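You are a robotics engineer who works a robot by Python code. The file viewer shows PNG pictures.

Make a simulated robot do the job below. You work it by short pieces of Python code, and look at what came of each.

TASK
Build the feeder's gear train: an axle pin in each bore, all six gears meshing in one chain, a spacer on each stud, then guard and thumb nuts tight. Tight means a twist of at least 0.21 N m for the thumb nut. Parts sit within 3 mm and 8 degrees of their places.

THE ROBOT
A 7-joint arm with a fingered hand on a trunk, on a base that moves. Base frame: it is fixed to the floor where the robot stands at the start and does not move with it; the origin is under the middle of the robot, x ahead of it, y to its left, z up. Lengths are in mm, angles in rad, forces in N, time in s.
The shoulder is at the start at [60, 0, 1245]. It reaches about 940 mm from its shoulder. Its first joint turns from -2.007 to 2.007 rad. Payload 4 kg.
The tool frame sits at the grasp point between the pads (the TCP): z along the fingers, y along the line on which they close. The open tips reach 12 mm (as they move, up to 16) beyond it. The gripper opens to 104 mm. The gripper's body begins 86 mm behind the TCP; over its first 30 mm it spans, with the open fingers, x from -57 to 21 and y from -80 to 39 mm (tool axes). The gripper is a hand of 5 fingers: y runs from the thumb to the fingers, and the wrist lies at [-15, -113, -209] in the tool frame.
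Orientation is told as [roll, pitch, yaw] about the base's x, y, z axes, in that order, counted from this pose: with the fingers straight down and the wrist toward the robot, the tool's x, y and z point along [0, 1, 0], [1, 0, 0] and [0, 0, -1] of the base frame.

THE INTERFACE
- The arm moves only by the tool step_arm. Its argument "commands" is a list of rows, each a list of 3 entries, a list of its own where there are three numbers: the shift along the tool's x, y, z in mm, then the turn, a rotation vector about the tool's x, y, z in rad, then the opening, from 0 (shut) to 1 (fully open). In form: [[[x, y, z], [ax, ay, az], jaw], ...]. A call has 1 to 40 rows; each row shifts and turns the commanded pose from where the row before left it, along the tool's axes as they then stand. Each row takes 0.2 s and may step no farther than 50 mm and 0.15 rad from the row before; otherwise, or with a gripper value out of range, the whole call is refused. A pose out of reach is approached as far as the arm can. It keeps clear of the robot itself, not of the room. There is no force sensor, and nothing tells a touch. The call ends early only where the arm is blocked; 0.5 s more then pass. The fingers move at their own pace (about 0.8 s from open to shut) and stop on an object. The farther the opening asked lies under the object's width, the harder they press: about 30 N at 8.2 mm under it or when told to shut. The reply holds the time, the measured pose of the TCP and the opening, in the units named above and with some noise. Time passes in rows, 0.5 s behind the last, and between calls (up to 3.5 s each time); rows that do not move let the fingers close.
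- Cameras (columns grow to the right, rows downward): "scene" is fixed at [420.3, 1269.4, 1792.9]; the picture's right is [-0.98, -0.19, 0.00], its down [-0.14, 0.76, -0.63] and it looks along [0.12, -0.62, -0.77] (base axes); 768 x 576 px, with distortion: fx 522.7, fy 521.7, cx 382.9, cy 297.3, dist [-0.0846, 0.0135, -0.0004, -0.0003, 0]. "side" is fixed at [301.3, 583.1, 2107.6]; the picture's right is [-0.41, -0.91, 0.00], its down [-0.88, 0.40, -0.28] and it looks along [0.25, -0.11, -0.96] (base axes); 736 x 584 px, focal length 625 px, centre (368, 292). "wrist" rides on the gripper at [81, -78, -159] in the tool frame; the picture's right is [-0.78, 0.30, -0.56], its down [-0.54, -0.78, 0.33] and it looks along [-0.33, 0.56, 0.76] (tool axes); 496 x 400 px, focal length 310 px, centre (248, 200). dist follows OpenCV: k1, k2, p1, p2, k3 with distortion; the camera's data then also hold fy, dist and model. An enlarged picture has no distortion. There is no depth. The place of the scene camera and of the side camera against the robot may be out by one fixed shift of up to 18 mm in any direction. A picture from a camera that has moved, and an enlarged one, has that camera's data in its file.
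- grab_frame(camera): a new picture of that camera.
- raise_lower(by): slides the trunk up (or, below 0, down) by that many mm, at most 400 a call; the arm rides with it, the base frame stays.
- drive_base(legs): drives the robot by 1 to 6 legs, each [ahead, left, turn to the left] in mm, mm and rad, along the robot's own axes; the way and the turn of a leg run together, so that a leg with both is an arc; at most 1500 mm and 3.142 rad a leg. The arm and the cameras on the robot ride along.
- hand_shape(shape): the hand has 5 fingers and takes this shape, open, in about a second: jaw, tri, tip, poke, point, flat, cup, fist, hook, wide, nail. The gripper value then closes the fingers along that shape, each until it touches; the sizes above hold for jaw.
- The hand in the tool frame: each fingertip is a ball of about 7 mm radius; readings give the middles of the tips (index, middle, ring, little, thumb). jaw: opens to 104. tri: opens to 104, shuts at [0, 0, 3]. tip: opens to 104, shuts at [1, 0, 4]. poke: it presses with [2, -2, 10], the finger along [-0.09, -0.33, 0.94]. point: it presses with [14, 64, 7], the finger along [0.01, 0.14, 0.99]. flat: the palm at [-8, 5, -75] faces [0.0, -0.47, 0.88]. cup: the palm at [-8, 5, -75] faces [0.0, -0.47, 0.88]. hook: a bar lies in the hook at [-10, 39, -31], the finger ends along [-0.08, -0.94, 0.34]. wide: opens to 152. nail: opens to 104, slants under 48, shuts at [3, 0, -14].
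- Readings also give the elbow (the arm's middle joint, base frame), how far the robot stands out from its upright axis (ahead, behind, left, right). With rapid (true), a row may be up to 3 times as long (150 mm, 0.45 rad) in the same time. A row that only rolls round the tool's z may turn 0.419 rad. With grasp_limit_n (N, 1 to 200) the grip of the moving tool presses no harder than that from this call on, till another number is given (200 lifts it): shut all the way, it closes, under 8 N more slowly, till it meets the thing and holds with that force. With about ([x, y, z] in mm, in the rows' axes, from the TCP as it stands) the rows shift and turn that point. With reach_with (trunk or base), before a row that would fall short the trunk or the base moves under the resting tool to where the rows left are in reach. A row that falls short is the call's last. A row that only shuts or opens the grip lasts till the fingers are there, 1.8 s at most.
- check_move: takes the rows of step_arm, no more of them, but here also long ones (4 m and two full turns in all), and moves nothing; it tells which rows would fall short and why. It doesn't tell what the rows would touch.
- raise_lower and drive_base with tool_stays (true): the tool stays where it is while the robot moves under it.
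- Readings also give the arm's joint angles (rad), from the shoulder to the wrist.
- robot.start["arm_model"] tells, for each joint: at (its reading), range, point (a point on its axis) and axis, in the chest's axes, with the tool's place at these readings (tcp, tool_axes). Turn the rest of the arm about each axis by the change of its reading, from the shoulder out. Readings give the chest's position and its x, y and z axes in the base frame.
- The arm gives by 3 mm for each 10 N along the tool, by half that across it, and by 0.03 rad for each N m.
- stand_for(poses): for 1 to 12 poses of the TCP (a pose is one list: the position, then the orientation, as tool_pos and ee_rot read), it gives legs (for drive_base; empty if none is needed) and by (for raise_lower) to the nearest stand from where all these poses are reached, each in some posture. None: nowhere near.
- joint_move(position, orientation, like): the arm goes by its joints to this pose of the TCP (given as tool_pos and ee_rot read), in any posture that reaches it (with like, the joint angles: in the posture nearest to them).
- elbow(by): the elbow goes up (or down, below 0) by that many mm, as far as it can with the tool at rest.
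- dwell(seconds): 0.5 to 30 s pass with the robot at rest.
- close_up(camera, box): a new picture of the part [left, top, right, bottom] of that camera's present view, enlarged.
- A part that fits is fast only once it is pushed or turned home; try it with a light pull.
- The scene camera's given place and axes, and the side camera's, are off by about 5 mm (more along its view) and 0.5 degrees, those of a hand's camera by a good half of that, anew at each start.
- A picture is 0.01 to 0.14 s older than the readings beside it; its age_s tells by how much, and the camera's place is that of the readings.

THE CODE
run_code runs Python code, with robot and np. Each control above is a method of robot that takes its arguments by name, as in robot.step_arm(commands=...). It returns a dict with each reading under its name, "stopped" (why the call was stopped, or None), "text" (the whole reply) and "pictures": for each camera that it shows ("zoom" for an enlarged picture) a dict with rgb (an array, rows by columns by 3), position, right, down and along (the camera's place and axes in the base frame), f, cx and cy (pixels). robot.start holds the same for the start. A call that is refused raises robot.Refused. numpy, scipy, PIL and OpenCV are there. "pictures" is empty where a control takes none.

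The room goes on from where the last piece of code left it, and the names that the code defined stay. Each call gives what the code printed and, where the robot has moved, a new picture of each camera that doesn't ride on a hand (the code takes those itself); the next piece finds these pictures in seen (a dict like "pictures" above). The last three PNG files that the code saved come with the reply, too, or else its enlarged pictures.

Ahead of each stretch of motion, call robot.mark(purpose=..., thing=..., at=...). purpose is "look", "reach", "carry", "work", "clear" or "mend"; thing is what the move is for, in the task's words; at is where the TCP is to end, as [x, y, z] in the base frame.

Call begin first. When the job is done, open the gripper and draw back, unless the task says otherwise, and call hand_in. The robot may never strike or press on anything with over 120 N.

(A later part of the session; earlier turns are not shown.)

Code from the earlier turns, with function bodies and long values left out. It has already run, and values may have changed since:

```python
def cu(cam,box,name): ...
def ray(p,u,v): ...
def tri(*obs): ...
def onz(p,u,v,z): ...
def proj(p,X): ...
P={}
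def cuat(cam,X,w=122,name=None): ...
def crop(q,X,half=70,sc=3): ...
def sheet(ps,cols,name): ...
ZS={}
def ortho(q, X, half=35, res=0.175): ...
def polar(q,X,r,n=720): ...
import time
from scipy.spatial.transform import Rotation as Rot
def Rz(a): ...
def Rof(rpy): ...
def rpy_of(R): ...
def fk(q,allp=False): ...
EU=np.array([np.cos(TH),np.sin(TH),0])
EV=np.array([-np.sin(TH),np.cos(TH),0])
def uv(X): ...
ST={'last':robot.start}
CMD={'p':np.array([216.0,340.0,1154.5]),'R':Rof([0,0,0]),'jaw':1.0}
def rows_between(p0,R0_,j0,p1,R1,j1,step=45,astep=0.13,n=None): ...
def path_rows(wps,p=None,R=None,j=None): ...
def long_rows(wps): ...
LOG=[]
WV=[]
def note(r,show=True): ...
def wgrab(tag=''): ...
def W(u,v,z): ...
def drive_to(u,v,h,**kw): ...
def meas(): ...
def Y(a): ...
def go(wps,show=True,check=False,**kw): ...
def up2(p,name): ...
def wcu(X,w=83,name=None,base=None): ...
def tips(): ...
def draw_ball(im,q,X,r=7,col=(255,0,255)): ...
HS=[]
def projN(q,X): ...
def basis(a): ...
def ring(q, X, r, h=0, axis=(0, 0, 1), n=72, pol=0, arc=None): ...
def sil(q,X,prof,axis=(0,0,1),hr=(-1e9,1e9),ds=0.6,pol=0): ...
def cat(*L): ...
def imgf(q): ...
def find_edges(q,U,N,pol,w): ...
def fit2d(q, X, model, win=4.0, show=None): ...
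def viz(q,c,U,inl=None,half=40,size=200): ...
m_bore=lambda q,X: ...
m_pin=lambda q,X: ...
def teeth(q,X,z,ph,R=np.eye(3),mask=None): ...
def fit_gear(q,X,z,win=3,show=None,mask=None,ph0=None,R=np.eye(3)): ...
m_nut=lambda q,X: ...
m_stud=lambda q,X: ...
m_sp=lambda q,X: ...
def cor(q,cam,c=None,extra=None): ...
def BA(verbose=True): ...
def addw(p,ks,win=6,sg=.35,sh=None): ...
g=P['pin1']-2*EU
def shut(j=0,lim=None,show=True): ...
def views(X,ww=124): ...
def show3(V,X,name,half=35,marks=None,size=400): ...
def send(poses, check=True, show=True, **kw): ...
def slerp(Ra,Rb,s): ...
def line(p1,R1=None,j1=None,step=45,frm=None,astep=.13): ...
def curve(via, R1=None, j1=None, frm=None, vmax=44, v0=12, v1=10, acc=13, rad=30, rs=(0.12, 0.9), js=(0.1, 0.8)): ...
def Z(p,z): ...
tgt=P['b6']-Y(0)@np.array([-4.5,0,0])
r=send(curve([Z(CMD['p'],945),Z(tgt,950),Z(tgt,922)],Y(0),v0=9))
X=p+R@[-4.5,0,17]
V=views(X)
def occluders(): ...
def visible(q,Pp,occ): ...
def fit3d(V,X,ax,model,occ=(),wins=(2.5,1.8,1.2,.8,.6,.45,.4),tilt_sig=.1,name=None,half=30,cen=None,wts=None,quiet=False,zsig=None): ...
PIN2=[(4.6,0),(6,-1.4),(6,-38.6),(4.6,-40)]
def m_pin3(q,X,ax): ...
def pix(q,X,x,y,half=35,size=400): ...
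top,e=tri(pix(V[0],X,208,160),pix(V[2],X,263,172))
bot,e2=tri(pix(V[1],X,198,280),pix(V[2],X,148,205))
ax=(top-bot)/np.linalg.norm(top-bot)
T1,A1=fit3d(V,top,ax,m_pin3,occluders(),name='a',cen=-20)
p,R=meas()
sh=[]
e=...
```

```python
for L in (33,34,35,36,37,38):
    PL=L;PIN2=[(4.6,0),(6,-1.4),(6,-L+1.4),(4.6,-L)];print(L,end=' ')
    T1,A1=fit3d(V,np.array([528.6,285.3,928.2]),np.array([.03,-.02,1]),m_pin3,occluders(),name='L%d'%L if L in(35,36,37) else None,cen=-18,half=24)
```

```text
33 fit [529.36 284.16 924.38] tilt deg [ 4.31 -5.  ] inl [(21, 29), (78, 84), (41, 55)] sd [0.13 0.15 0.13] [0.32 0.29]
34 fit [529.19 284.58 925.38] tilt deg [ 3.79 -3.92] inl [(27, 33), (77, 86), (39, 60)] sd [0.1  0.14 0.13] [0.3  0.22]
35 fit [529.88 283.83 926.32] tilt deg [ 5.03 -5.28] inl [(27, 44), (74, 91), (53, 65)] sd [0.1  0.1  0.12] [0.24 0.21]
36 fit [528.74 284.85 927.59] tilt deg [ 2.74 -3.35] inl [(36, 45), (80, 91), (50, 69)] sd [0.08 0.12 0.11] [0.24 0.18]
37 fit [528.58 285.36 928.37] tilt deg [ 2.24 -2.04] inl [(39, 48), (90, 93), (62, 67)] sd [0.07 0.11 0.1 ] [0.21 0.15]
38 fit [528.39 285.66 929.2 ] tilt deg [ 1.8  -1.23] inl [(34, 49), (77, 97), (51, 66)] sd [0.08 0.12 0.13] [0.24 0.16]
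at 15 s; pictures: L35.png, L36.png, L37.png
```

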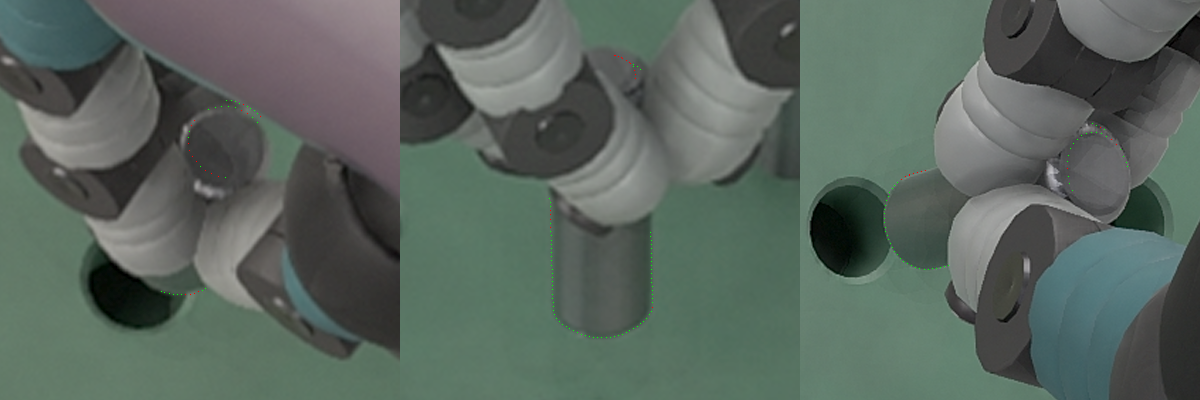

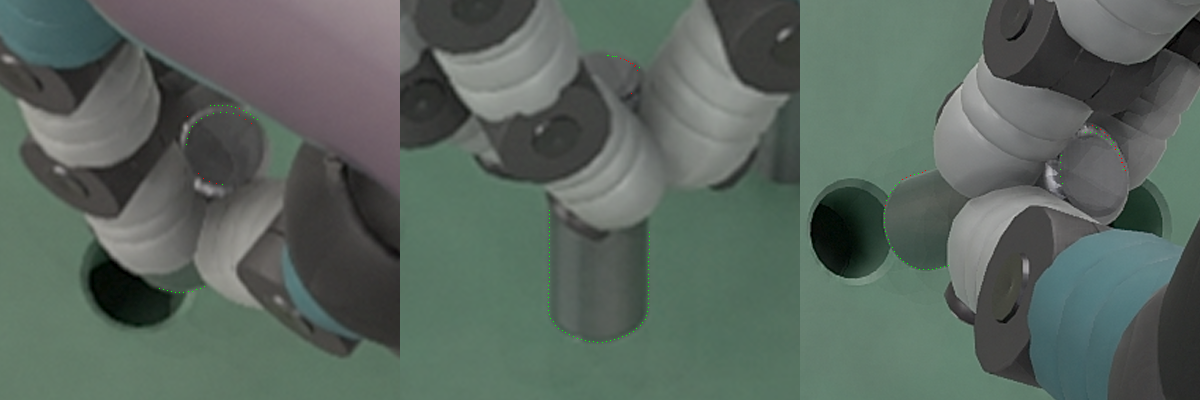

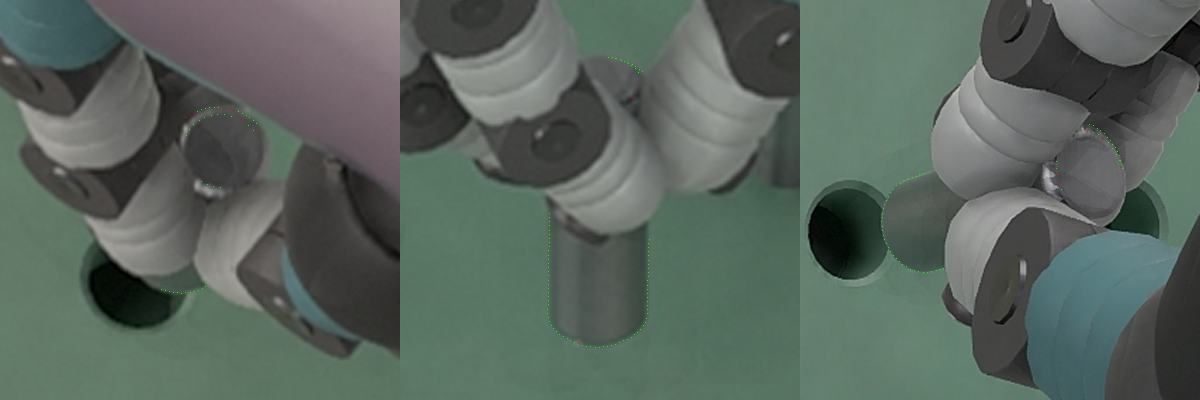

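```python
PL=37;PIN2=[(4.6,0),(6,-1.4),(6,-PL+1.4),(4.6,-PL)]
T1,A1=fit3d(V,np.array([528.6,285.3,928.4]),np.array([.039,-.035,1]),m_pin3,occluders())
for l in [robot.start]+LOG:
    A=np.array(l['chest axes']).T;pf,Rf=fk(l['joint angles']);pw=A@pf+l['chest position']
    print(l['clock'],l['chest position'],l['chest axes'][2],l['trunk travel left (down, up)'],'meas-fk',(np.array(l['tool_pos'])-pw).round(1),(Rot.from_matrix(Rof(l['ee_rot'])@(A@Rf).T).as_rotvec()*1e3).round(1))
print(ST['last']['text'])
```

```text
fit [528.58 285.36 928.37] tilt deg [ 2.25 -2.04] inl [(39, 48), (90, 93), (62, 67)] sd [0.07 0.11 0.1 ] [0.21 0.15]
0.0 [-0.3, 1.7, 1246.7] [0.0002, 0.0015, 1.0] [-825.0, 165.0] meas-fk [ 0.2  2.1 -3.5] [-2.6  0.5 -0.6]
2.2 [134.5, 210.4, 1244.8] [-0.0002, 0.0018, 1.0] [-825.0, 165.0] meas-fk [-0.   2.  -1.5] [-0.8  0.6  1. ]
3.1 [134.6, 210.3, 1244.8] [-0.0002, 0.0015, 1.0] [-825.0, 165.0] meas-fk [-0.1  1.7 -2.2] [-2.2  1.   0.9]
7.1 [136.5, 210.8, 1244.7] [0.001, 0.0006, 1.0] [-825.0, 165.0] meas-fk [-1.7 -0.8 -0.3] [-0.5  0.3 -1.2]
9.5 [136.9, 207.5, 1244.4] [0.0018, -0.0001, 1.0] [-825.0, 165.0] meas-fk [ 0.7  2.  -1. ] [-1.2 -0.6  1.3]
10.5 [136.9, 207.4, 1244.4] [0.0018, -0.0001, 1.0] [-825.0, 165.0] meas-fk [0.5 2.5 0.2] [-2.3 -0.7 -0.1]
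11.9 [137.0, 207.4, 1244.4] [0.0019, -0.0001, 1.0] [-825.0, 165.0] meas-fk [0.2 2.9 0.1] [-0.1  0.1  2.7]
14.9 [136.7, 208.4, 1243.0] [0.001, 0.0, 1.0] [-825.0, 165.0] meas-fk [-0.   2.4 -0.1] [-2.5 -1.5 -1.7]
clock: 14.9
tool_pos: [526.7, 288.2, 924.0]
ee_rot: [0.001, 0.002, 0.282]
gripper_width: 3.8
shape: tri
fingertips: [[7.9, 0.9, 1.4], [-5.8, 11.4, 3.5], [-24.7, -4.6, -65.4], [-36.9, -5.8, -70.4], [-0.6, -8.8, 1.4]]
joint angles: [1.11, 1.183, 0.853, 2.4, -2.745, 0.812, 1.901]
elbow: [415.3, -10.1, 1373.6]
joints allow a turn about the tool's z of: [1.745, -5.76]
trunk travel left (down, up): [-825.0, 165.0]
robot x, y, heading: [130.5, 210.3, 0.288]
stands out: [449.0, 276.0, 276.0, 375.0]
chest position: [136.7, 208.4, 1243.0]
chest axes: [[0.9592, 0.2829, -0.001], [-0.2829, 0.9592, 0.0003], [0.001, 0.0, 1.0]]
at 15 s; pictures: none, as the robot has not moved
```

```python
print(HS[0]['wrist']['position'],WV[3]['position'])
q=robot.grab_frame(camera='wrist')['pictures']['wrist'];print(q['position'],WV[-1]['position'])
t=robot.check_move(commands=[[[0,0,0],[0,0,0],0]]);print(t['text'])
print([x.round(1) for x in tips()])
p,R=CMD['p'],CMD['R'];print([(p+R@np.array(t)).round(1) for t in ST['last']['fingertips']])
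```

```text
[ 717.   183.7 1093.3] [ 717.   183.7 1093.3]
[ 429.6  343.6 1085. ] [ 429.6  343.6 1085. ]
every row is in reach
fingertips at the last pose, as now bent (base frame): [[527.0, 298.0, 923.0], [540.0, 288.0, 921.0], [532.0, 265.0, 990.0], [533.0, 253.0, 995.0], [520.0, 287.0, 923.0]]
[array([525.4, 296. , 922.6]), array([539.3, 285.8, 920.5]), array([529.3, 263.2, 989.4]), array([531.6, 251.1, 994.4]), array([518.4, 285.2, 922.6])]
[array([527.1, 299.8, 920.6]), array([541. , 289.5, 918.5]), array([530.9, 266.9, 987.4]), array([533.2, 254.9, 992.4]), array([520.1, 288.9, 920.6])]
at 15 s; pictures: scene, side
```

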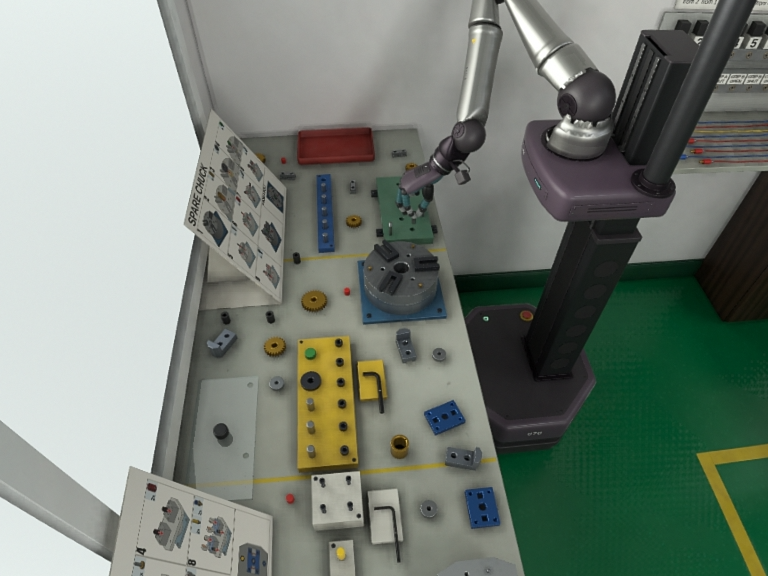

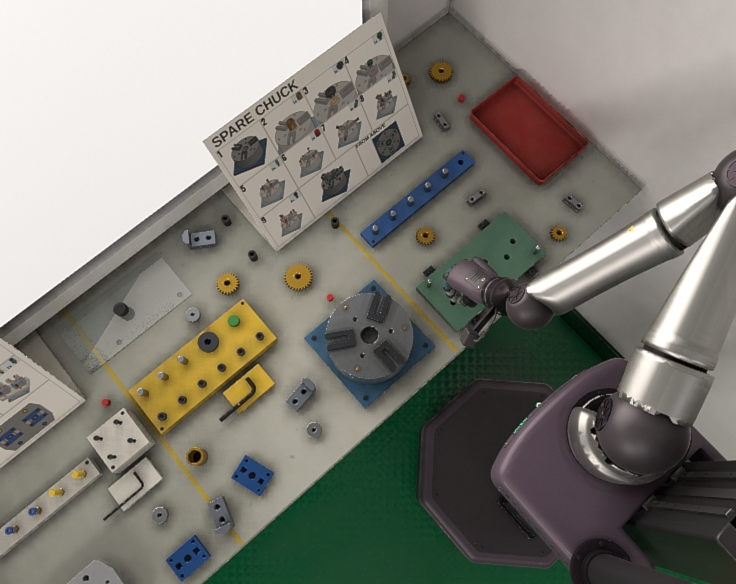

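```python
import re
rng=np.random.default_rng(1)
def get_cmd(n=8,amp=60):
    t=np.array(ST['last']['fingertips']);A=[];B=[]
    for i in range(n):
        s=rng.uniform(-amp,amp,3);s[2]=-abs(s[2]) if i%2 else s[2]*.3
        r=robot.check_move(commands=[[s.tolist(),[0,0,0],CMD['jaw']]])
        k=[k for k in r if k.startswith('fingertips')][0];A.append(t+s);B.append(np.array(r[k],float))
    A=np.vstack(A);B=np.vstack(B);Rr,_=Rot.align_vectors(B-B.mean(0),A-A.mean(0));R=Rr.as_matrix()
    p=B.mean(0)-R@A.mean(0);return p,R,np.std(B-A@R.T-p)
t0=time.time()
for i in range(2):
    p,R,e=get_cmd(10,120);print(p,rpy_of(R),e,time.time()-t0)
print(meas()[0],ST['last']['ee_rot'],CMD['p'])
```

```text
[528.277 290.157 924.34 ] [0.003 0.002 0.286] 0.4525548002164328 1.8938822746276855
[528.296 290.288 924.314] [0.005 0.001 0.287] 0.39380877593080926 3.9970130920410156
[526.7 288.2 924. ] [0.001, 0.002, 0.282] [528.426 291.932 922.   ]
at 15 s; pictures: scene, side
```

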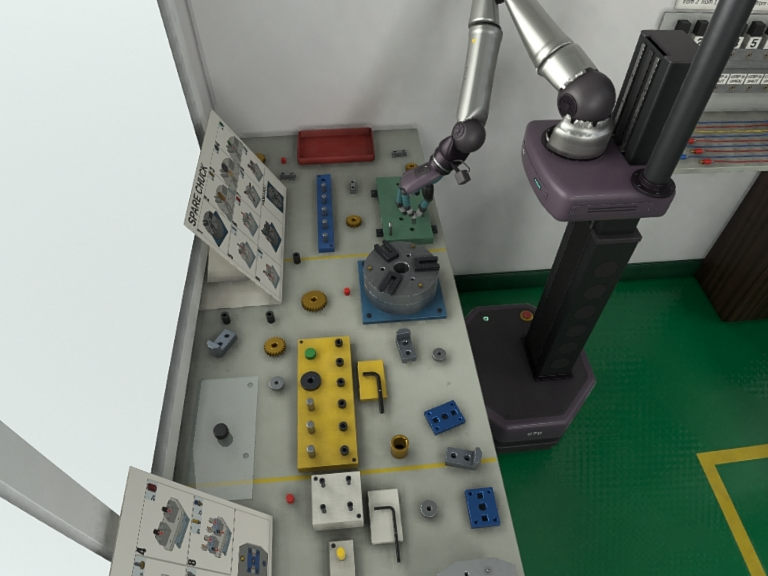

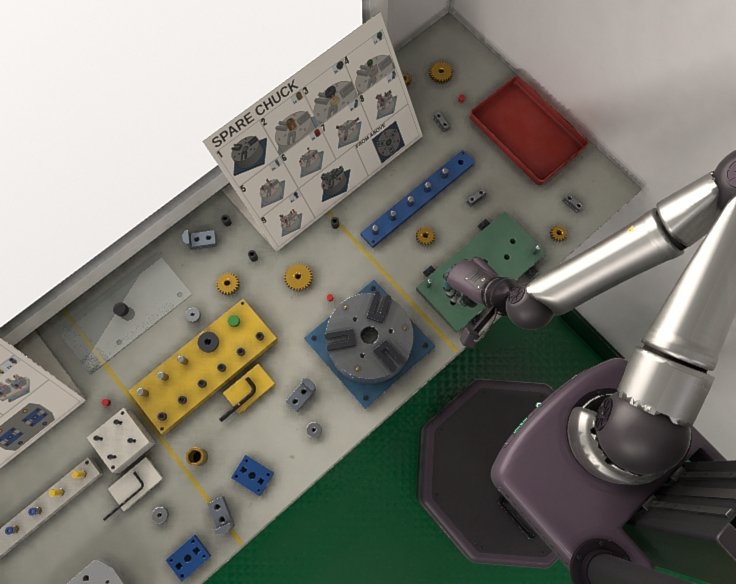

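```python
def sync(n=10):
    p,R,e=get_cmd(n,120);CMD['p'],CMD['R']=p,R
    pm,Rm=meas();print('   meas-cmd',(pm-p).round(2),(Rot.from_matrix(Rm@R.T).as_rotvec()*1e3).round(1))
sync(16)
def rel_pose(Xo,ax,Xt,dyaw=0):
    p,R=meas();k=np.cross(ax,[0,0,1]);Rc=Rz(dyaw)@Rot.from_rotvec(k/max(np.linalg.norm(k),1e-9)*np.arcsin(np.linalg.norm(k))).as_matrix()
    p1=np.array(Xt)+Rc@(p-Xo);return CMD['p']+p1-p,Rc@CMD['R']
def carry_est(X,ax,pose0):
    p0,Ra=pose0;p,R=meas();return p+R@Ra.T@(X-p0),R@Ra.T@ax
pose0=meas()
p1,R1=rel_pose(T1-PL*A1,A1,P['b6']+[0,0,4])
r=send(line(p1,R1,step=9))
T1,A1=carry_est(T1,A1,pose0);print('pred',T1-PL*A1-P['b6'])
V=views(T1-20*A1);T1,A1=fit3d(V,T1,A1,m_pin3,occluders(),name='a',cen=-22,half=26,wins=(1,.7,.5,.4));print('bottom - bore',T1-PL*A1-P['b6'])
def bore_res(V,k):
    for q in V:
        c,*e=fit2d(q,P[k],m_bore,win=1.5);print('  ',q['cam'],k,((c-projN(q,P[k]))*((P[k]-q['position'])@q['along'])/q['f']).round(2),round(e[1],2))
bore_res(V,'b6')
```

```text
meas-cmd [-1.56 -2.07 -0.39] [-3.  -0.6 -4.3]
t 15.9 pos [529.1, 291.1, 909.4] rot [-0.042, -0.027, 0.285] w 5.3 stopped None q [1.065, 1.264, 0.82, 2.386, -2.813, 0.925, 1.908] base [130.5, 210.3, 0.288]
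   err [-0.441 -1.264  1.45 ] rot err mrad [-0.4 -1.3 -1.8] tips [9.0, 4.2, 2.9] [-7.1, 8.7, 4.0] [0.9, -9.8, 2.0] rows 2
pred [1.148 0.889 5.83 ]
fit [531.19 288.68 913.18] tilt deg [-0.92  1.78] inl [(16, 44), (86, 104), (64, 72)] sd [0.09 0.09 0.1 ] [0.18 0.17]
bottom - bore [ 2.097 -0.08   5.099]
   side b6 [0.19 0.05] 0.35
   scene b6 [-0.14 -0.11] 0.62
   wrist b6 [0.55 0.49] 0.6
at 16 s; pictures: scene, side, a.png
```

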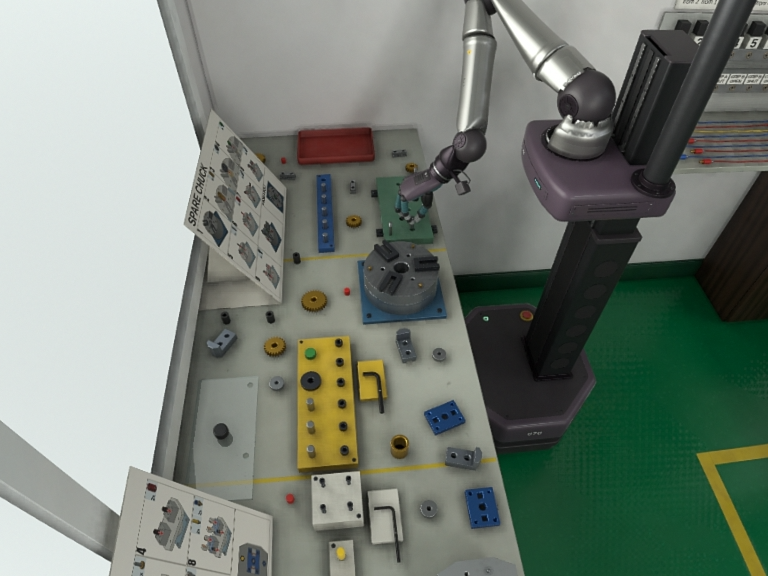

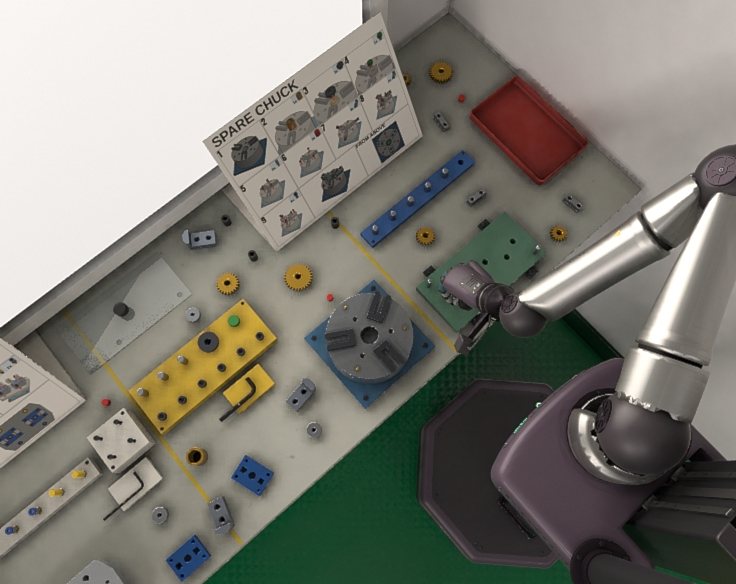

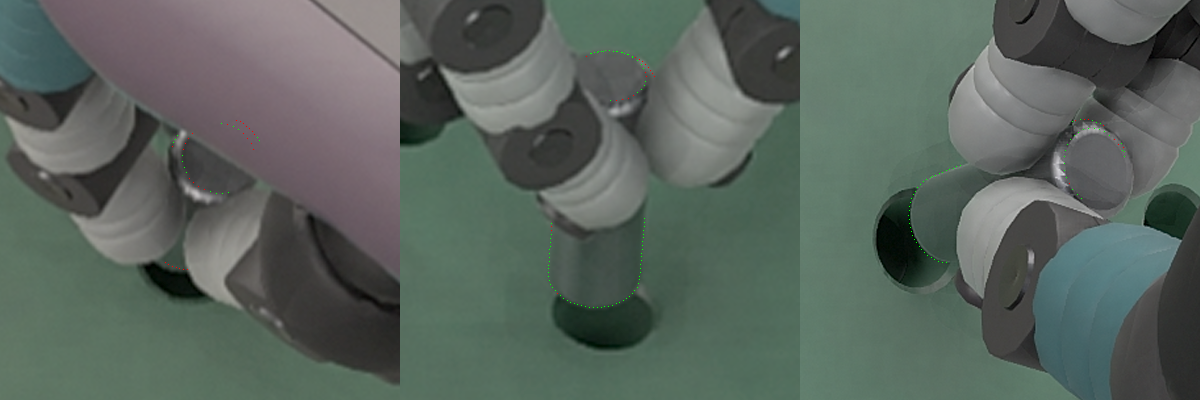

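```python
def local(V,items,quiet=False,minin=.45):
    out=[]
    for q in V:
        ds=[];ws=[]
        for X,m in items:
            u=projN(q,X);H,Wd=q['rgb'].shape[:2]
            if not(0<u[0]<Wd and 0<u[1]<H):continue
            c,rms,inl,_=fit2d(q,X,m,win=1.6)
            if inl>minin: ds.append(c-u);ws.append(inl**2)
        q=dict(q)
        if ds:
            d=np.average(ds,0,ws);q['cx']+=d[0];q['cy']+=d[1]
            if not quiet:print('   local',q['cam'],(d*((items[0][0]-q['position'])@q['along'])/q['f']).round(2),np.sqrt(ws).round(2))
        out.append(q)
    return out
V2=local(V,[(P['b6'],m_bore)])
T1,A1=fit3d(V2,T1,A1,m_pin3,occluders(),wins=(1,.7,.5,.4),wts=(.3,1,1));print('bottom - bore',T1-PL*A1-P['b6'])
for k in ('b1','b3','b5'):
    q=cor(ZS[k],'side');o=[]
    for d in np.arange(8,26,1.):
        Pp,N,pol=ring(q,P[k],6.2,-d,arc='far',pol=1);U=projN(q,Pp)
        top=np.array([onz(q,*u,P[k][2]-.8) for u in U]);m=np.linalg.norm((top-P[k])[:,:2],axis=1)<5
        if m.sum()<3:continue
        e,w=find_edges(q,U[m],N[m],pol[m],3.);o.append((d,round(float(np.median(e)),1),round(float(w.mean()),1)))
    print(k,[(int(a),b,c) for a,b,c in o])
```

```text
local scene [-0.14 -0.11] [0.62]
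   local wrist [0.55 0.49] [0.6]
fit [531.04 289.44 913.75] tilt deg [-0.75  1.63] inl [(25, 54), (87, 105), (66, 75)] sd [0.09 0.1  0.1 ] [0.18 0.17]
bottom - bore [1.841 0.773 5.671]
b1 [(8, 0.9, 1.0), (9, -0.3, 1.0), (10, 0.5, 1.0), (11, -0.3, 1.0), (12, -1.0, 1.0), (13, -0.1, 1.0), (14, 0.8, 1.0), (15, 1.3, 0.9), (16, 1.5, 0.8), (17, 1.7, 0.5), (18, -0.4, 0.3), (19, 0.5, 0.2), (20, -0.9, 0.2), (21, -0.3, 0.2), (22, -0.2, 0.3), (23, -0.0, 0.3), (24, -2.1, 0.6), (25, -1.1, 0.9)]
b3 [(8, -0.1, 1.0), (9, 0.5, 1.0), (10, 1.1, 1.0), (11, -1.8, 1.0), (12, -1.1, 1.0), (13, -0.2, 1.0), (14, 0.6, 1.0), (15, 1.4, 1.0), (16, 1.9, 0.9), (17, 1.6, 0.7), (18, 1.6, 0.5), (19, 0.2, 0.3), (20, -0.9, 0.2), (21, -1.1, 0.2), (22, -0.8, 0.3), (23, 0.2, 0.2), (24, -0.9, 0.2), (25, -0.4, 0.2)]
b5 [(8, -0.7, 1.0), (9, 0.2, 1.0), (10, 0.9, 1.0), (11, -2.0, 1.0), (12, -1.4, 1.0), (13, -0.5, 1.0), (14, 0.2, 1.0), (15, 0.9, 1.0), (16, 1.7, 1.0), (17, 2.1, 0.9), (18, 1.6, 0.6), (19, -1.7, 0.4), (20, -1.1, 0.3), (21, -0.2, 0.2), (22, -0.3, 0.2), (23, -2.0, 0.2), (24, -1.0, 0.2), (25, -0.4, 0.2)]
at 16 s; pictures: none, as the robot has not moved
```

```python
pose0=meas()
p1,R1=rel_pose(T1-PL*A1,A1,P['b6']+[0,0,2.5])
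robot.mark(purpose='work',thing='axle pin',at=(p1-[0,0,17]).tolist())
rows=line(p1,R1)+[(p1-[0,0,d],R1,0) for d in (2,4,7,11,15,18)]
r=send(rows)
Tp,Ap=carry_est(T1,A1,pose0);print('pred top',Tp-P['b6'])
V=views(P['b6']+[0,0,15]);
def m_pinin(q,X,ax):
    return cat(sil(q,X,PIN2,ax,ds=.5,hr=(-(X[2]-871.5),0)),ring(q,X,4.6,0,ax,n=36))
T1,A1=fit3d(V,Z(P['b6'],Tp[2]),[0,0,1],m_pinin,occluders(),name='a',cen=-10,half=26,wins=(2,1.5,1,.7,.5,.4),tilt_sig=.02);print('top - bore',T1-P['b6'])
```

```text
t 17.9 pos [527.0, 290.0, 889.5] rot [-0.009, -0.023, 0.287] w 4.8 stopped None q [1.157, 1.403, 0.833, 2.351, -2.855, 0.925, 1.792] base [130.5, 210.3, 0.288]
   err [-1.128 -0.657  2.628] rot err mrad [ 1.6 -1.2  0.9] tips [9.0, 4.2, 2.9] [-9.3, 8.6, 4.0] [-0.7, -10.8, 2.4] rows 7
pred top [-0.681  0.603 22.725]
fit [529.32 286.62 893.67] tilt deg [-1.01  0.16] inl [(34, 57), (37, 46), (42, 57)] sd [0.09 0.09 0.13] [0.79 0.76]
top - bore [-0.358 -0.988 22.618]
at 18 s; pictures: scene, side, a.png
```

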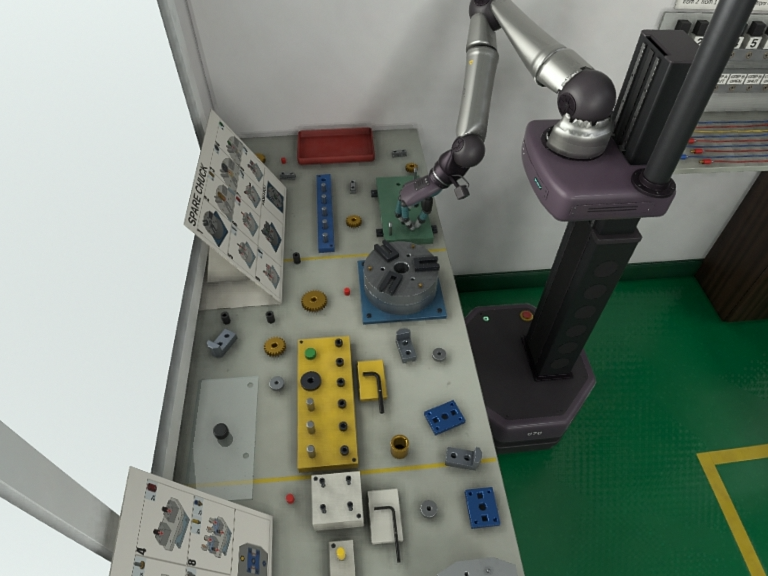

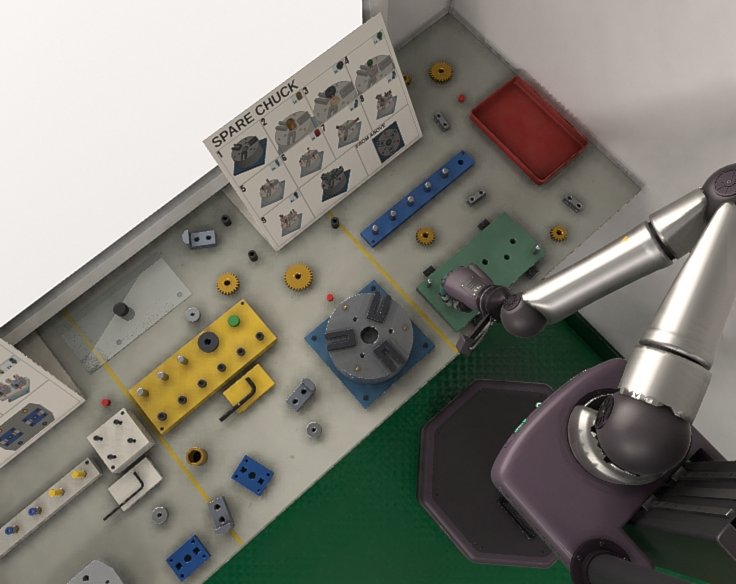

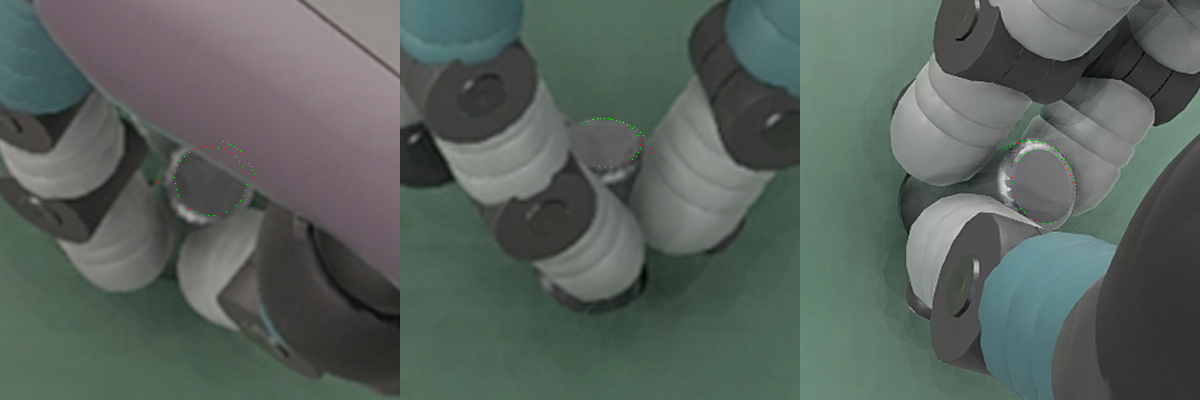

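```python
c=CMD['p'].copy();R1=CMD['R']
r=send([(c-[0,0,2.5],R1,0),(c-[0,0,5],R1,0)])
V=views(P['b6']+[0,0,15]);Ta,Aa=fit3d(V,T1,[0,0,1],m_pinin,occluders(),cen=-10,half=26,wins=(2,1.5,1,.7,.5,.4),tilt_sig=.02);print('pressed top - bore',Ta-P['b6']);i1=ST['ims']
r=send([(c+[0,0,0],R1,0),(c+[0,0,4.5],R1,0)])
V=views(P['b6']+[0,0,15]);Tb,Ab=fit3d(V,Ta+[0,0,1],[0,0,1],m_pinin,occluders(),cen=-10,half=26,wins=(2,1.5,1,.7,.5,.4),tilt_sig=.02);print('pulled top - bore',Tb-P['b6'])
sheet(i1+ST['ims'],3,'a')
```

```text
t 18.8 pos [526.5, 289.0, 887.6] rot [-0.013, -0.025, 0.285] w 5.5 stopped None q [1.194, 1.456, 0.855, 2.347, -2.847, 0.951, 1.724] base [130.4, 210.1, 0.288]
   err [-1.628 -1.657  5.728] rot err mrad [-1.7 -4.3 -1.1] tips [9.0, 4.2, 2.9] [-10.5, 4.1, 1.5] [3.4, -6.2, 1.0] rows 2
fit [530.07 288.06 892.31] tilt deg [0.05 0.02] inl [(7, 15), (15, 25), (13, 17)] sd [0.13 0.16 0.19] [1.04 1.06]
pressed top - bore [ 0.391  0.454 21.26 ]
t 19.5 pos [525.8, 288.1, 888.9] rot [-0.012, -0.014, 0.282] w 4.2 stopped None q [1.197, 1.443, 0.862, 2.354, -2.831, 0.946, 1.721] base [130.6, 210.3, 0.288]
   err [-2.328 -2.557 -2.472] rot err mrad [-3.8  6.6 -4.1] tips [9.0, 4.2, 2.9] [-9.4, 4.9, 2.6] [2.8, -5.2, 1.4] rows 2
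fit [530.41 289.97 895.04] tilt deg [1.47 0.14] inl [(6, 7), (24, 31), (6, 9)] sd [0.12 0.31 0.29] [1.09 0.53]
pulled top - bore [ 0.726  2.36  23.99 ]
at 20 s; pictures: scene, side, a.png
```

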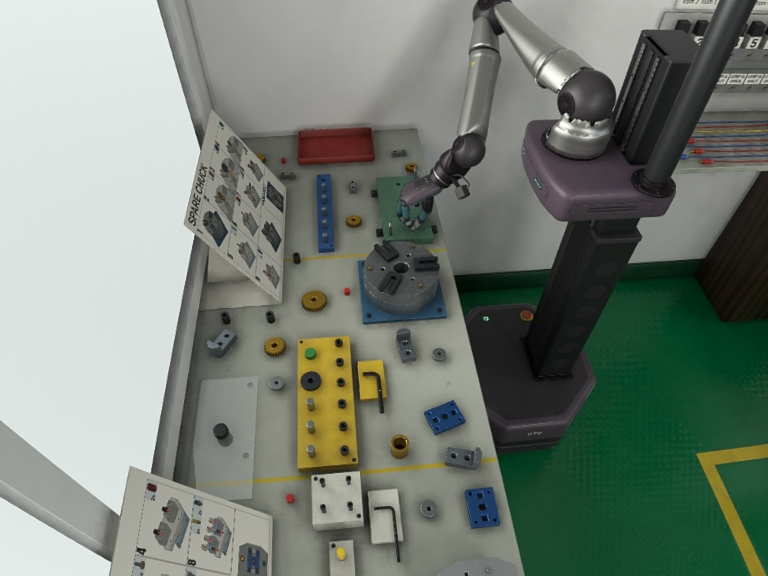

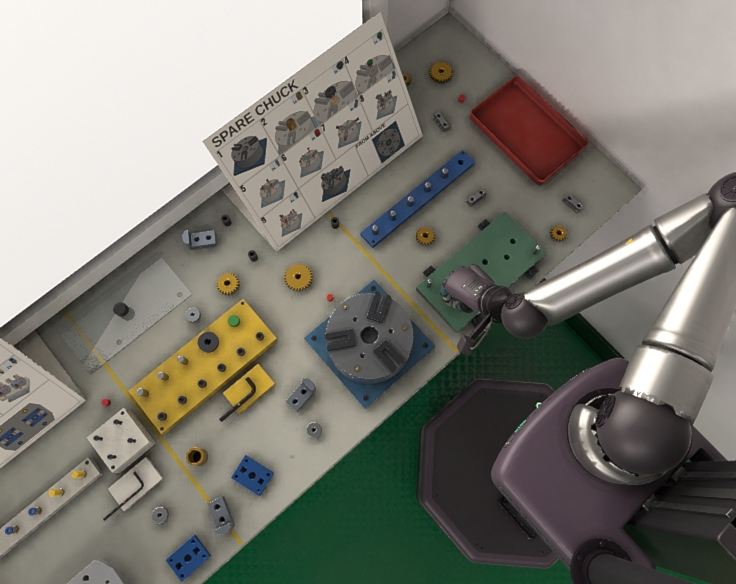

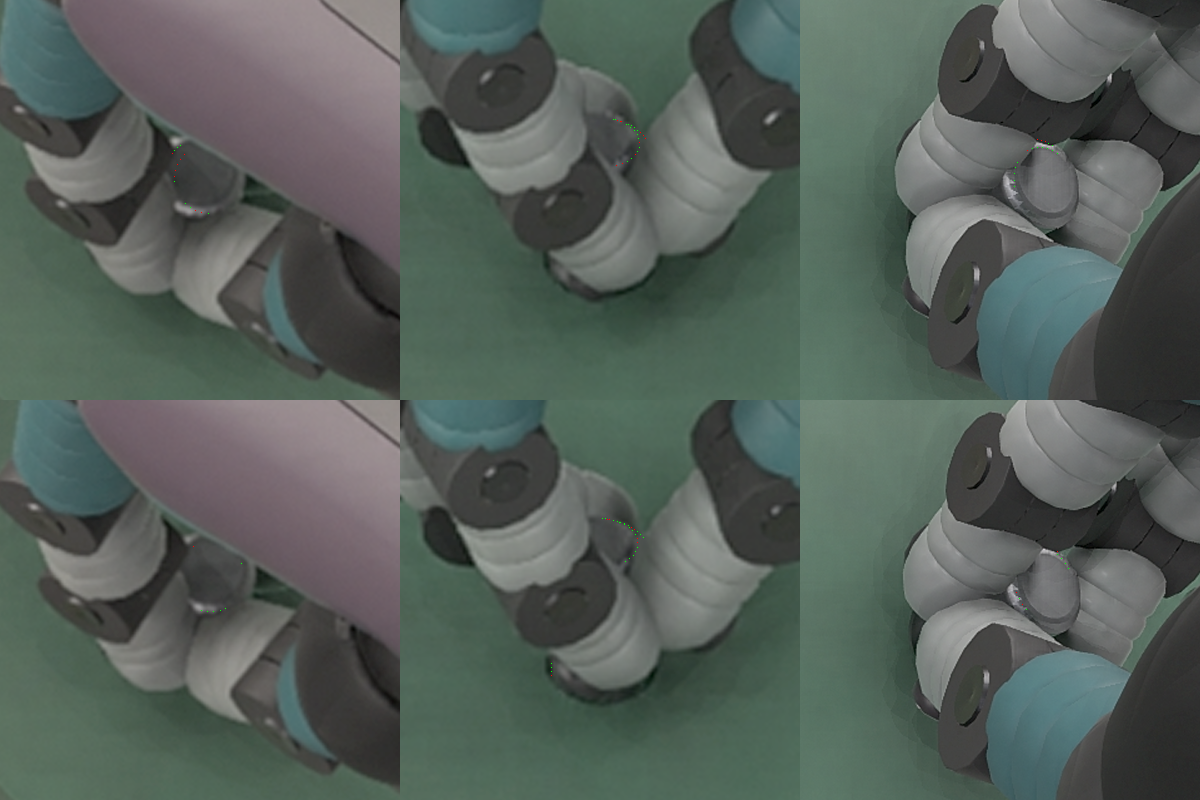

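```python
BL=[]
def sync(n=10,quiet=False):
    p,R,e=get_cmd(n,120);d=p-CMD['p'];dr=Rot.from_matrix(R@CMD['R'].T).as_rotvec()
    CMD['p'],CMD['R']=p,(R if np.linalg.norm(dr)>.004 else slerp(CMD['R'],R,.4))
    pm,Rm=meas();BL.append((pm,pm-p,ST['last']['joint angles']))
    if not quiet: print('   sync drift',d.round(2),(dr*1e3).round(1),'meas-cmd',(pm-p).round(2))
robot.mark(purpose='clear',thing='axle pin',at=Z(CMD['p'],925).tolist())
c=CMD['p'].copy();R1=CMD['R']
r=send([(c-[0,0,2],R1,0.24)],check=False)
g=P['pin2']-1.5*EU
robot.mark(purpose='reach',thing='axle pin',at=Z(g,884).tolist())
r=send(curve([Z(CMD['p'],932),Z(g,932),Z(g,906)],Y(0),0.24,v0=10,v1=8));sync()
qs=cor(cuat('side',P['b6']),'side');qc=cor(cuat('scene',P['b6'],128),'scene')
Ta,Aa=fit3d([qs,qc],P['b6']+[0,0,22],[0,0,1],m_pinin,name='a',cen=-10,half=26,wins=(2,1.5,1,.7,.5,.4),tilt_sig=.03);print('top - bore',Ta-P['b6'])
```

```text
t 20.3 pos [528.8, 290.8, 888.9] rot [-0.011, -0.019, 0.286] w 20.9 stopped None q [1.192, 1.447, 0.866, 2.349, -2.833, 0.944, 1.723] base [130.6, 210.4, 0.288]
   err [ 0.672  0.143 -0.472] rot err mrad [-1.5  2.  -0.1] tips [8.6, 19.0, 4.6] [-8.8, 20.2, 3.4] [-0.2, -19.6, 2.8] rows 1
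t 23.0 pos [792.2, 174.1, 908.9] rot [0.002, -0.002, 0.282] w 25.4 stopped None q [0.688, 1.108, 0.298, 1.473, -1.911, -0.101, 1.318] base [130.5, 210.3, 0.288]
   err [-1.549 -1.98   2.9  ] rot err mrad [ 2.5 -1.4 -0.7] tips [9.2, 19.7, 4.4] [-8.4, 19.9, 4.7] [0.7, -20.3, 3.0] rows 11
   sync drift [ 0.26 -1.11  1.02] [-0.8 -1.6 -0.8] meas-cmd [-1.81 -0.87  1.88]
fit [529.35 287.43 893.76] tilt deg [-1.39  0.34] inl [(68, 96), (96, 129)] sd [0.06 0.09 0.12] [0.67 0.33]
top - bore [-0.332 -0.178 22.709]
at 23 s; pictures: scene, side, a.png
```

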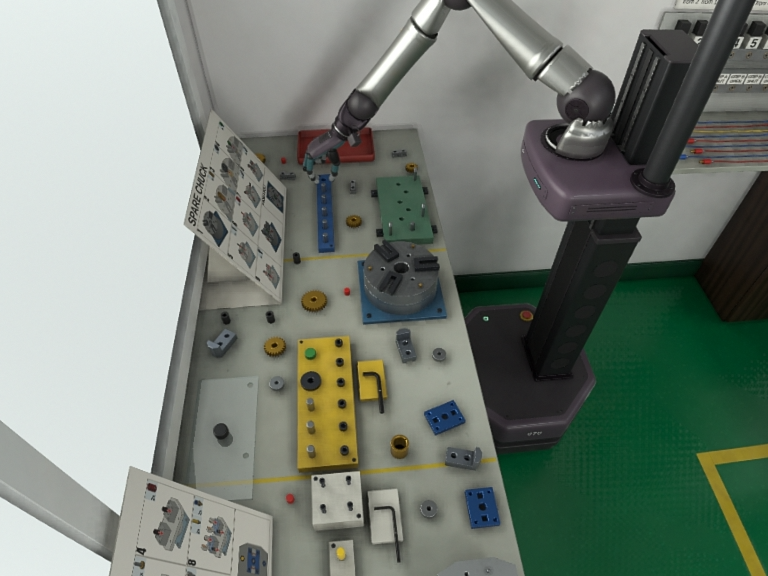

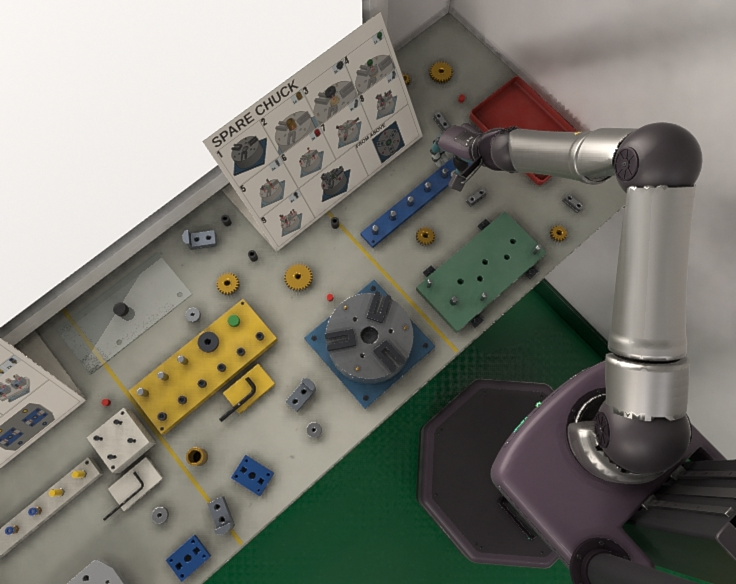

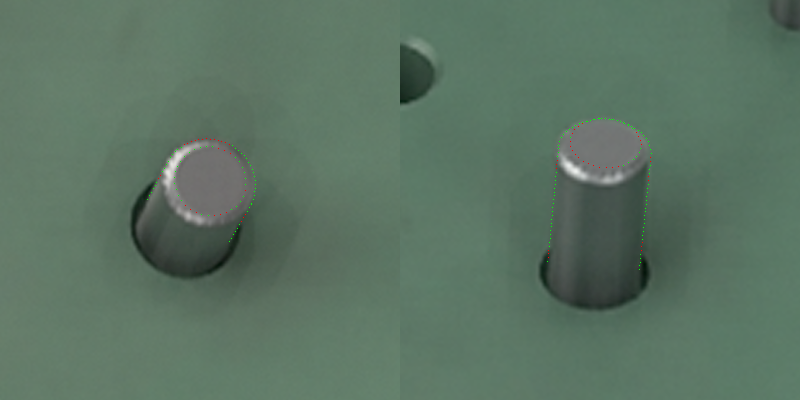

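```python
def to_meas(pt,Rt=None):
    p,R=meas();return CMD['p']+np.array(pt)-p,(CMD['R'] if Rt is None else Rt)
def wcheck(X,m,w=100,win=3):
    wgrab();q=cor(wcu(X,w,base=cor(WV[-1],'wrist')),'wrist');c,rms,inl,_=fit2d(q,X,m,win);Xn=onz(q,*c,X[2]);print('   wrist says',(Xn-X).round(2),round(inl,2));return Xn,q
Xn,q=wcheck(P['pin2'],m_pin)
p1,R1=to_meas(Z(P['pin2']-1.5*EU,884),Y(0))
r=send([(Z(p1,p1[2]+14),R1,.24),(Z(p1,p1[2]+5),R1,.22),(p1,R1,.2)])
p,R=meas();print('pin in tool',R.T@(P['pin2']-p))
```

```text
wrist says [-0.12 -0.21  0.  ] 0.87
t 24.1 pos [793.7, 178.5, 883.3] rot [0.0, -0.002, 0.282] w 21.3 stopped None q [0.749, 1.197, 0.405, 1.44, -1.911, -0.021, 1.225] base [130.5, 210.3, 0.288]
   err [-1.859  1.552  1.175] rot err mrad [ 0.6 -1.9 -0.7] tips [9.4, 16.7, 4.8] [-8.0, 17.4, 4.3] [0.4, -18.8, 3.0] rows 3
pin in tool [-2.337  0.886 -5.997]
at 24 s; pictures: scene, side, 215_zoom.png
```

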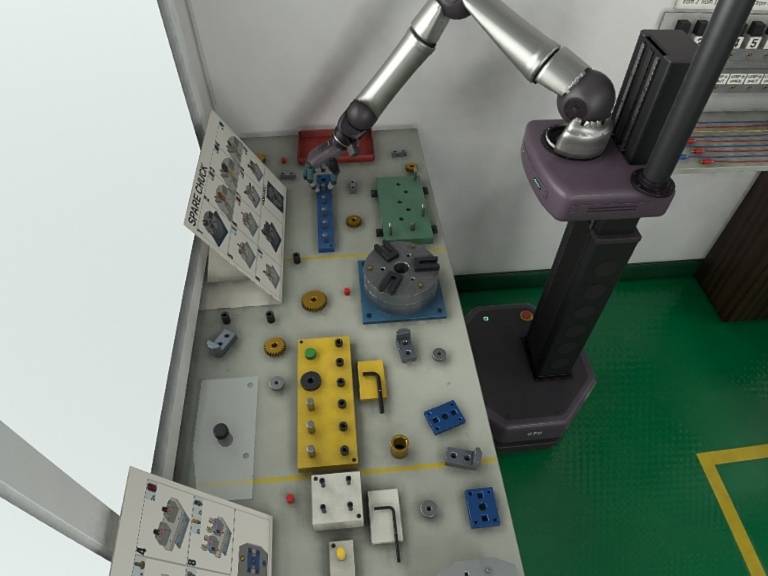

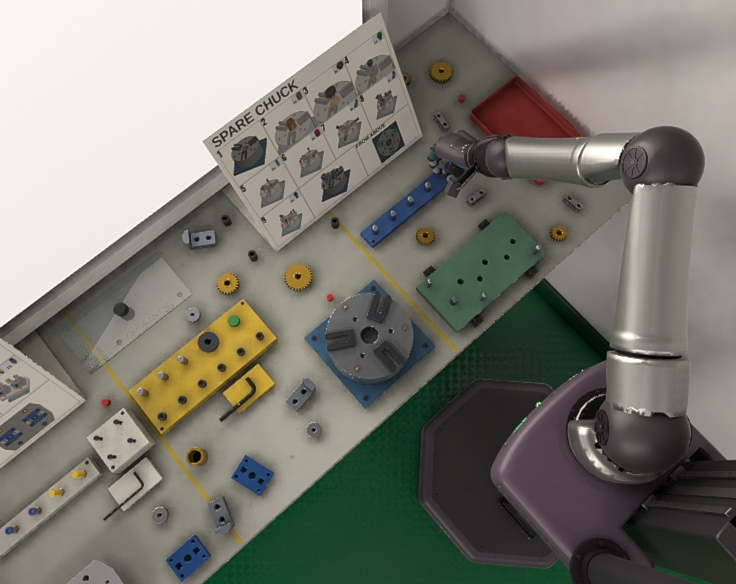

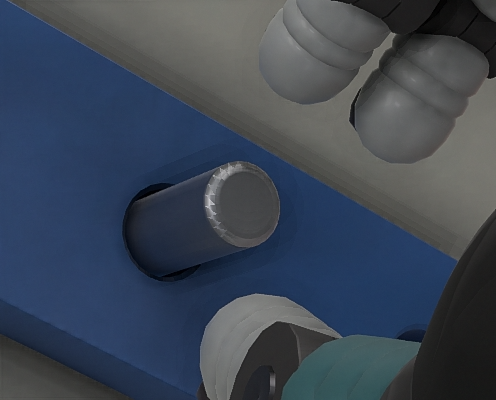

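```python
p1,R1=to_meas(Z(P['pin2']-1.5*EU,883.3))
r=send([(p1,R1,.15)],check=False)
p,R=meas();print('pin in tool',R.T@(P['pin2']-p))
r=shut(0,15);p,R=meas();print('pin in tool',R.T@(P['pin2']-p))
V=views(P['pin2']-[0,0,10]);show3(V,P['pin2']-[0,0,10],'a',half=26,marks=lambda q:m_pin(q,P['pin2'])[0]);
```

```text
t 24.9 pos [795.7, 174.6, 881.1] rot [0.0, -0.002, 0.282] w 18.5 stopped None q [0.745, 1.197, 0.393, 1.435, -1.909, -0.031, 1.227] base [130.5, 210.3, 0.288]
   err [ 0.092  0.072 -1.025] rot err mrad [ 0.6 -1.9 -0.7] tips [8.2, 14.5, 3.1] [-9.2, 14.2, 3.2] [0.2, -12.8, 1.8] rows 1
pin in tool [ 1.965  0.054 -8.198]
t 26.2 pos [794.9, 175.4, 881.3] rot [0.0, 0.0, 0.282] w 10.8 stopped None q [0.747, 1.199, 0.394, 1.436, -1.909, -0.031, 1.227] base [130.5, 210.3, 0.288]
   tips [7.7, 12.2, 3.6] [-9.0, 5.8, 0.6] [0.4, -8.2, 1.3]
pin in tool [ 0.974  0.584 -7.998]
at 26 s; pictures: scene, side, a.png
```

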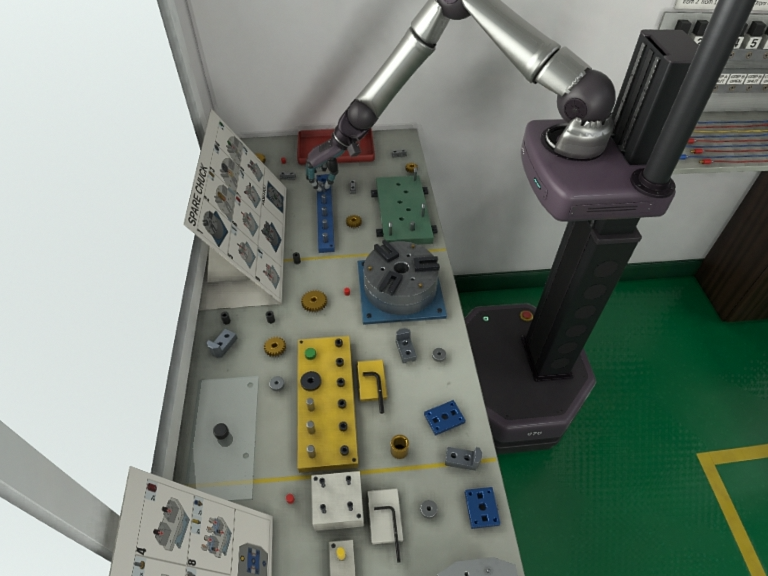

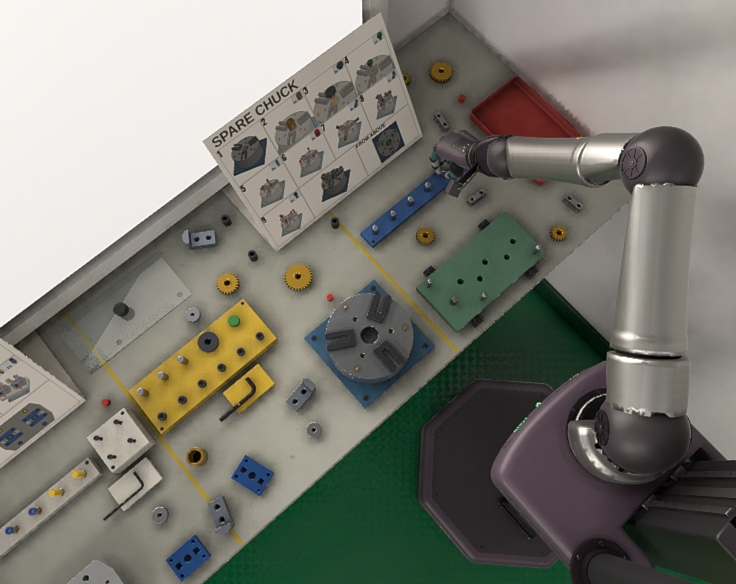

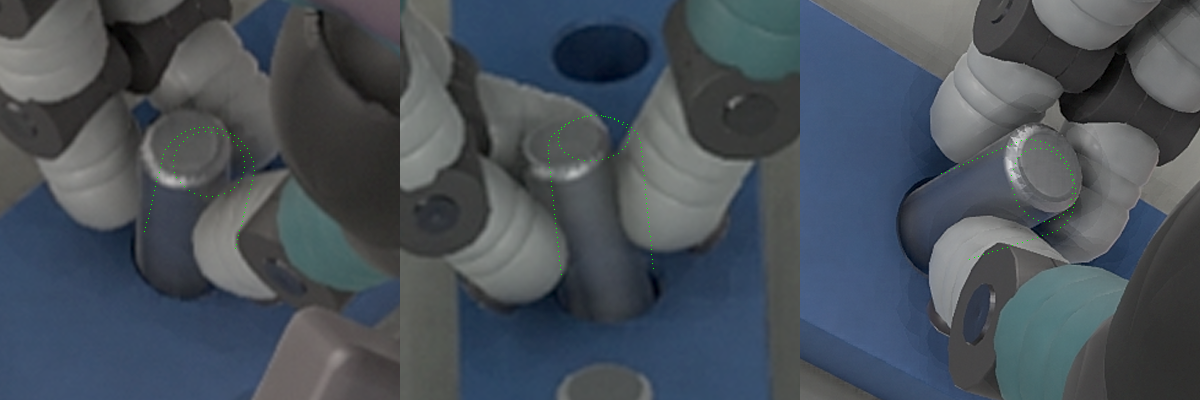

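```python
def m_pinrack(q,X,ax): return cat(sil(q,X,PIN2,ax,ds=.5,hr=(-24,0)),ring(q,X,4.6,0,ax,n=36))
T1,A1=fit3d(V,P['pin2']+3.5*EU,np.array([0,0,1])+.12*EU,m_pinrack,occluders(),name='a',cen=-10,half=26)
p,R=meas();print('tool top',R.T@(T1-p),'at tips',R.T@(T1-11*A1-p),'tilt uv',np.degrees([A1@EU,A1@EV]),'bottom',uv(T1-PL*A1)-uv(P['pin2']))
```

```text
fit [798.83 176.76 888.35] tilt deg [6.42 2.35] inl [(17, 52), (44, 85), (65, 71)] sd [0.09 0.09 0.12] [0.41 0.46]
tool top [ 0.211  4.155 -7.046] at tips [0.12  2.846 3.955] tilt uv [6.821 0.47 ] bottom [ -0.834  -1.069 -37.955]
at 26 s; pictures: a.png
```

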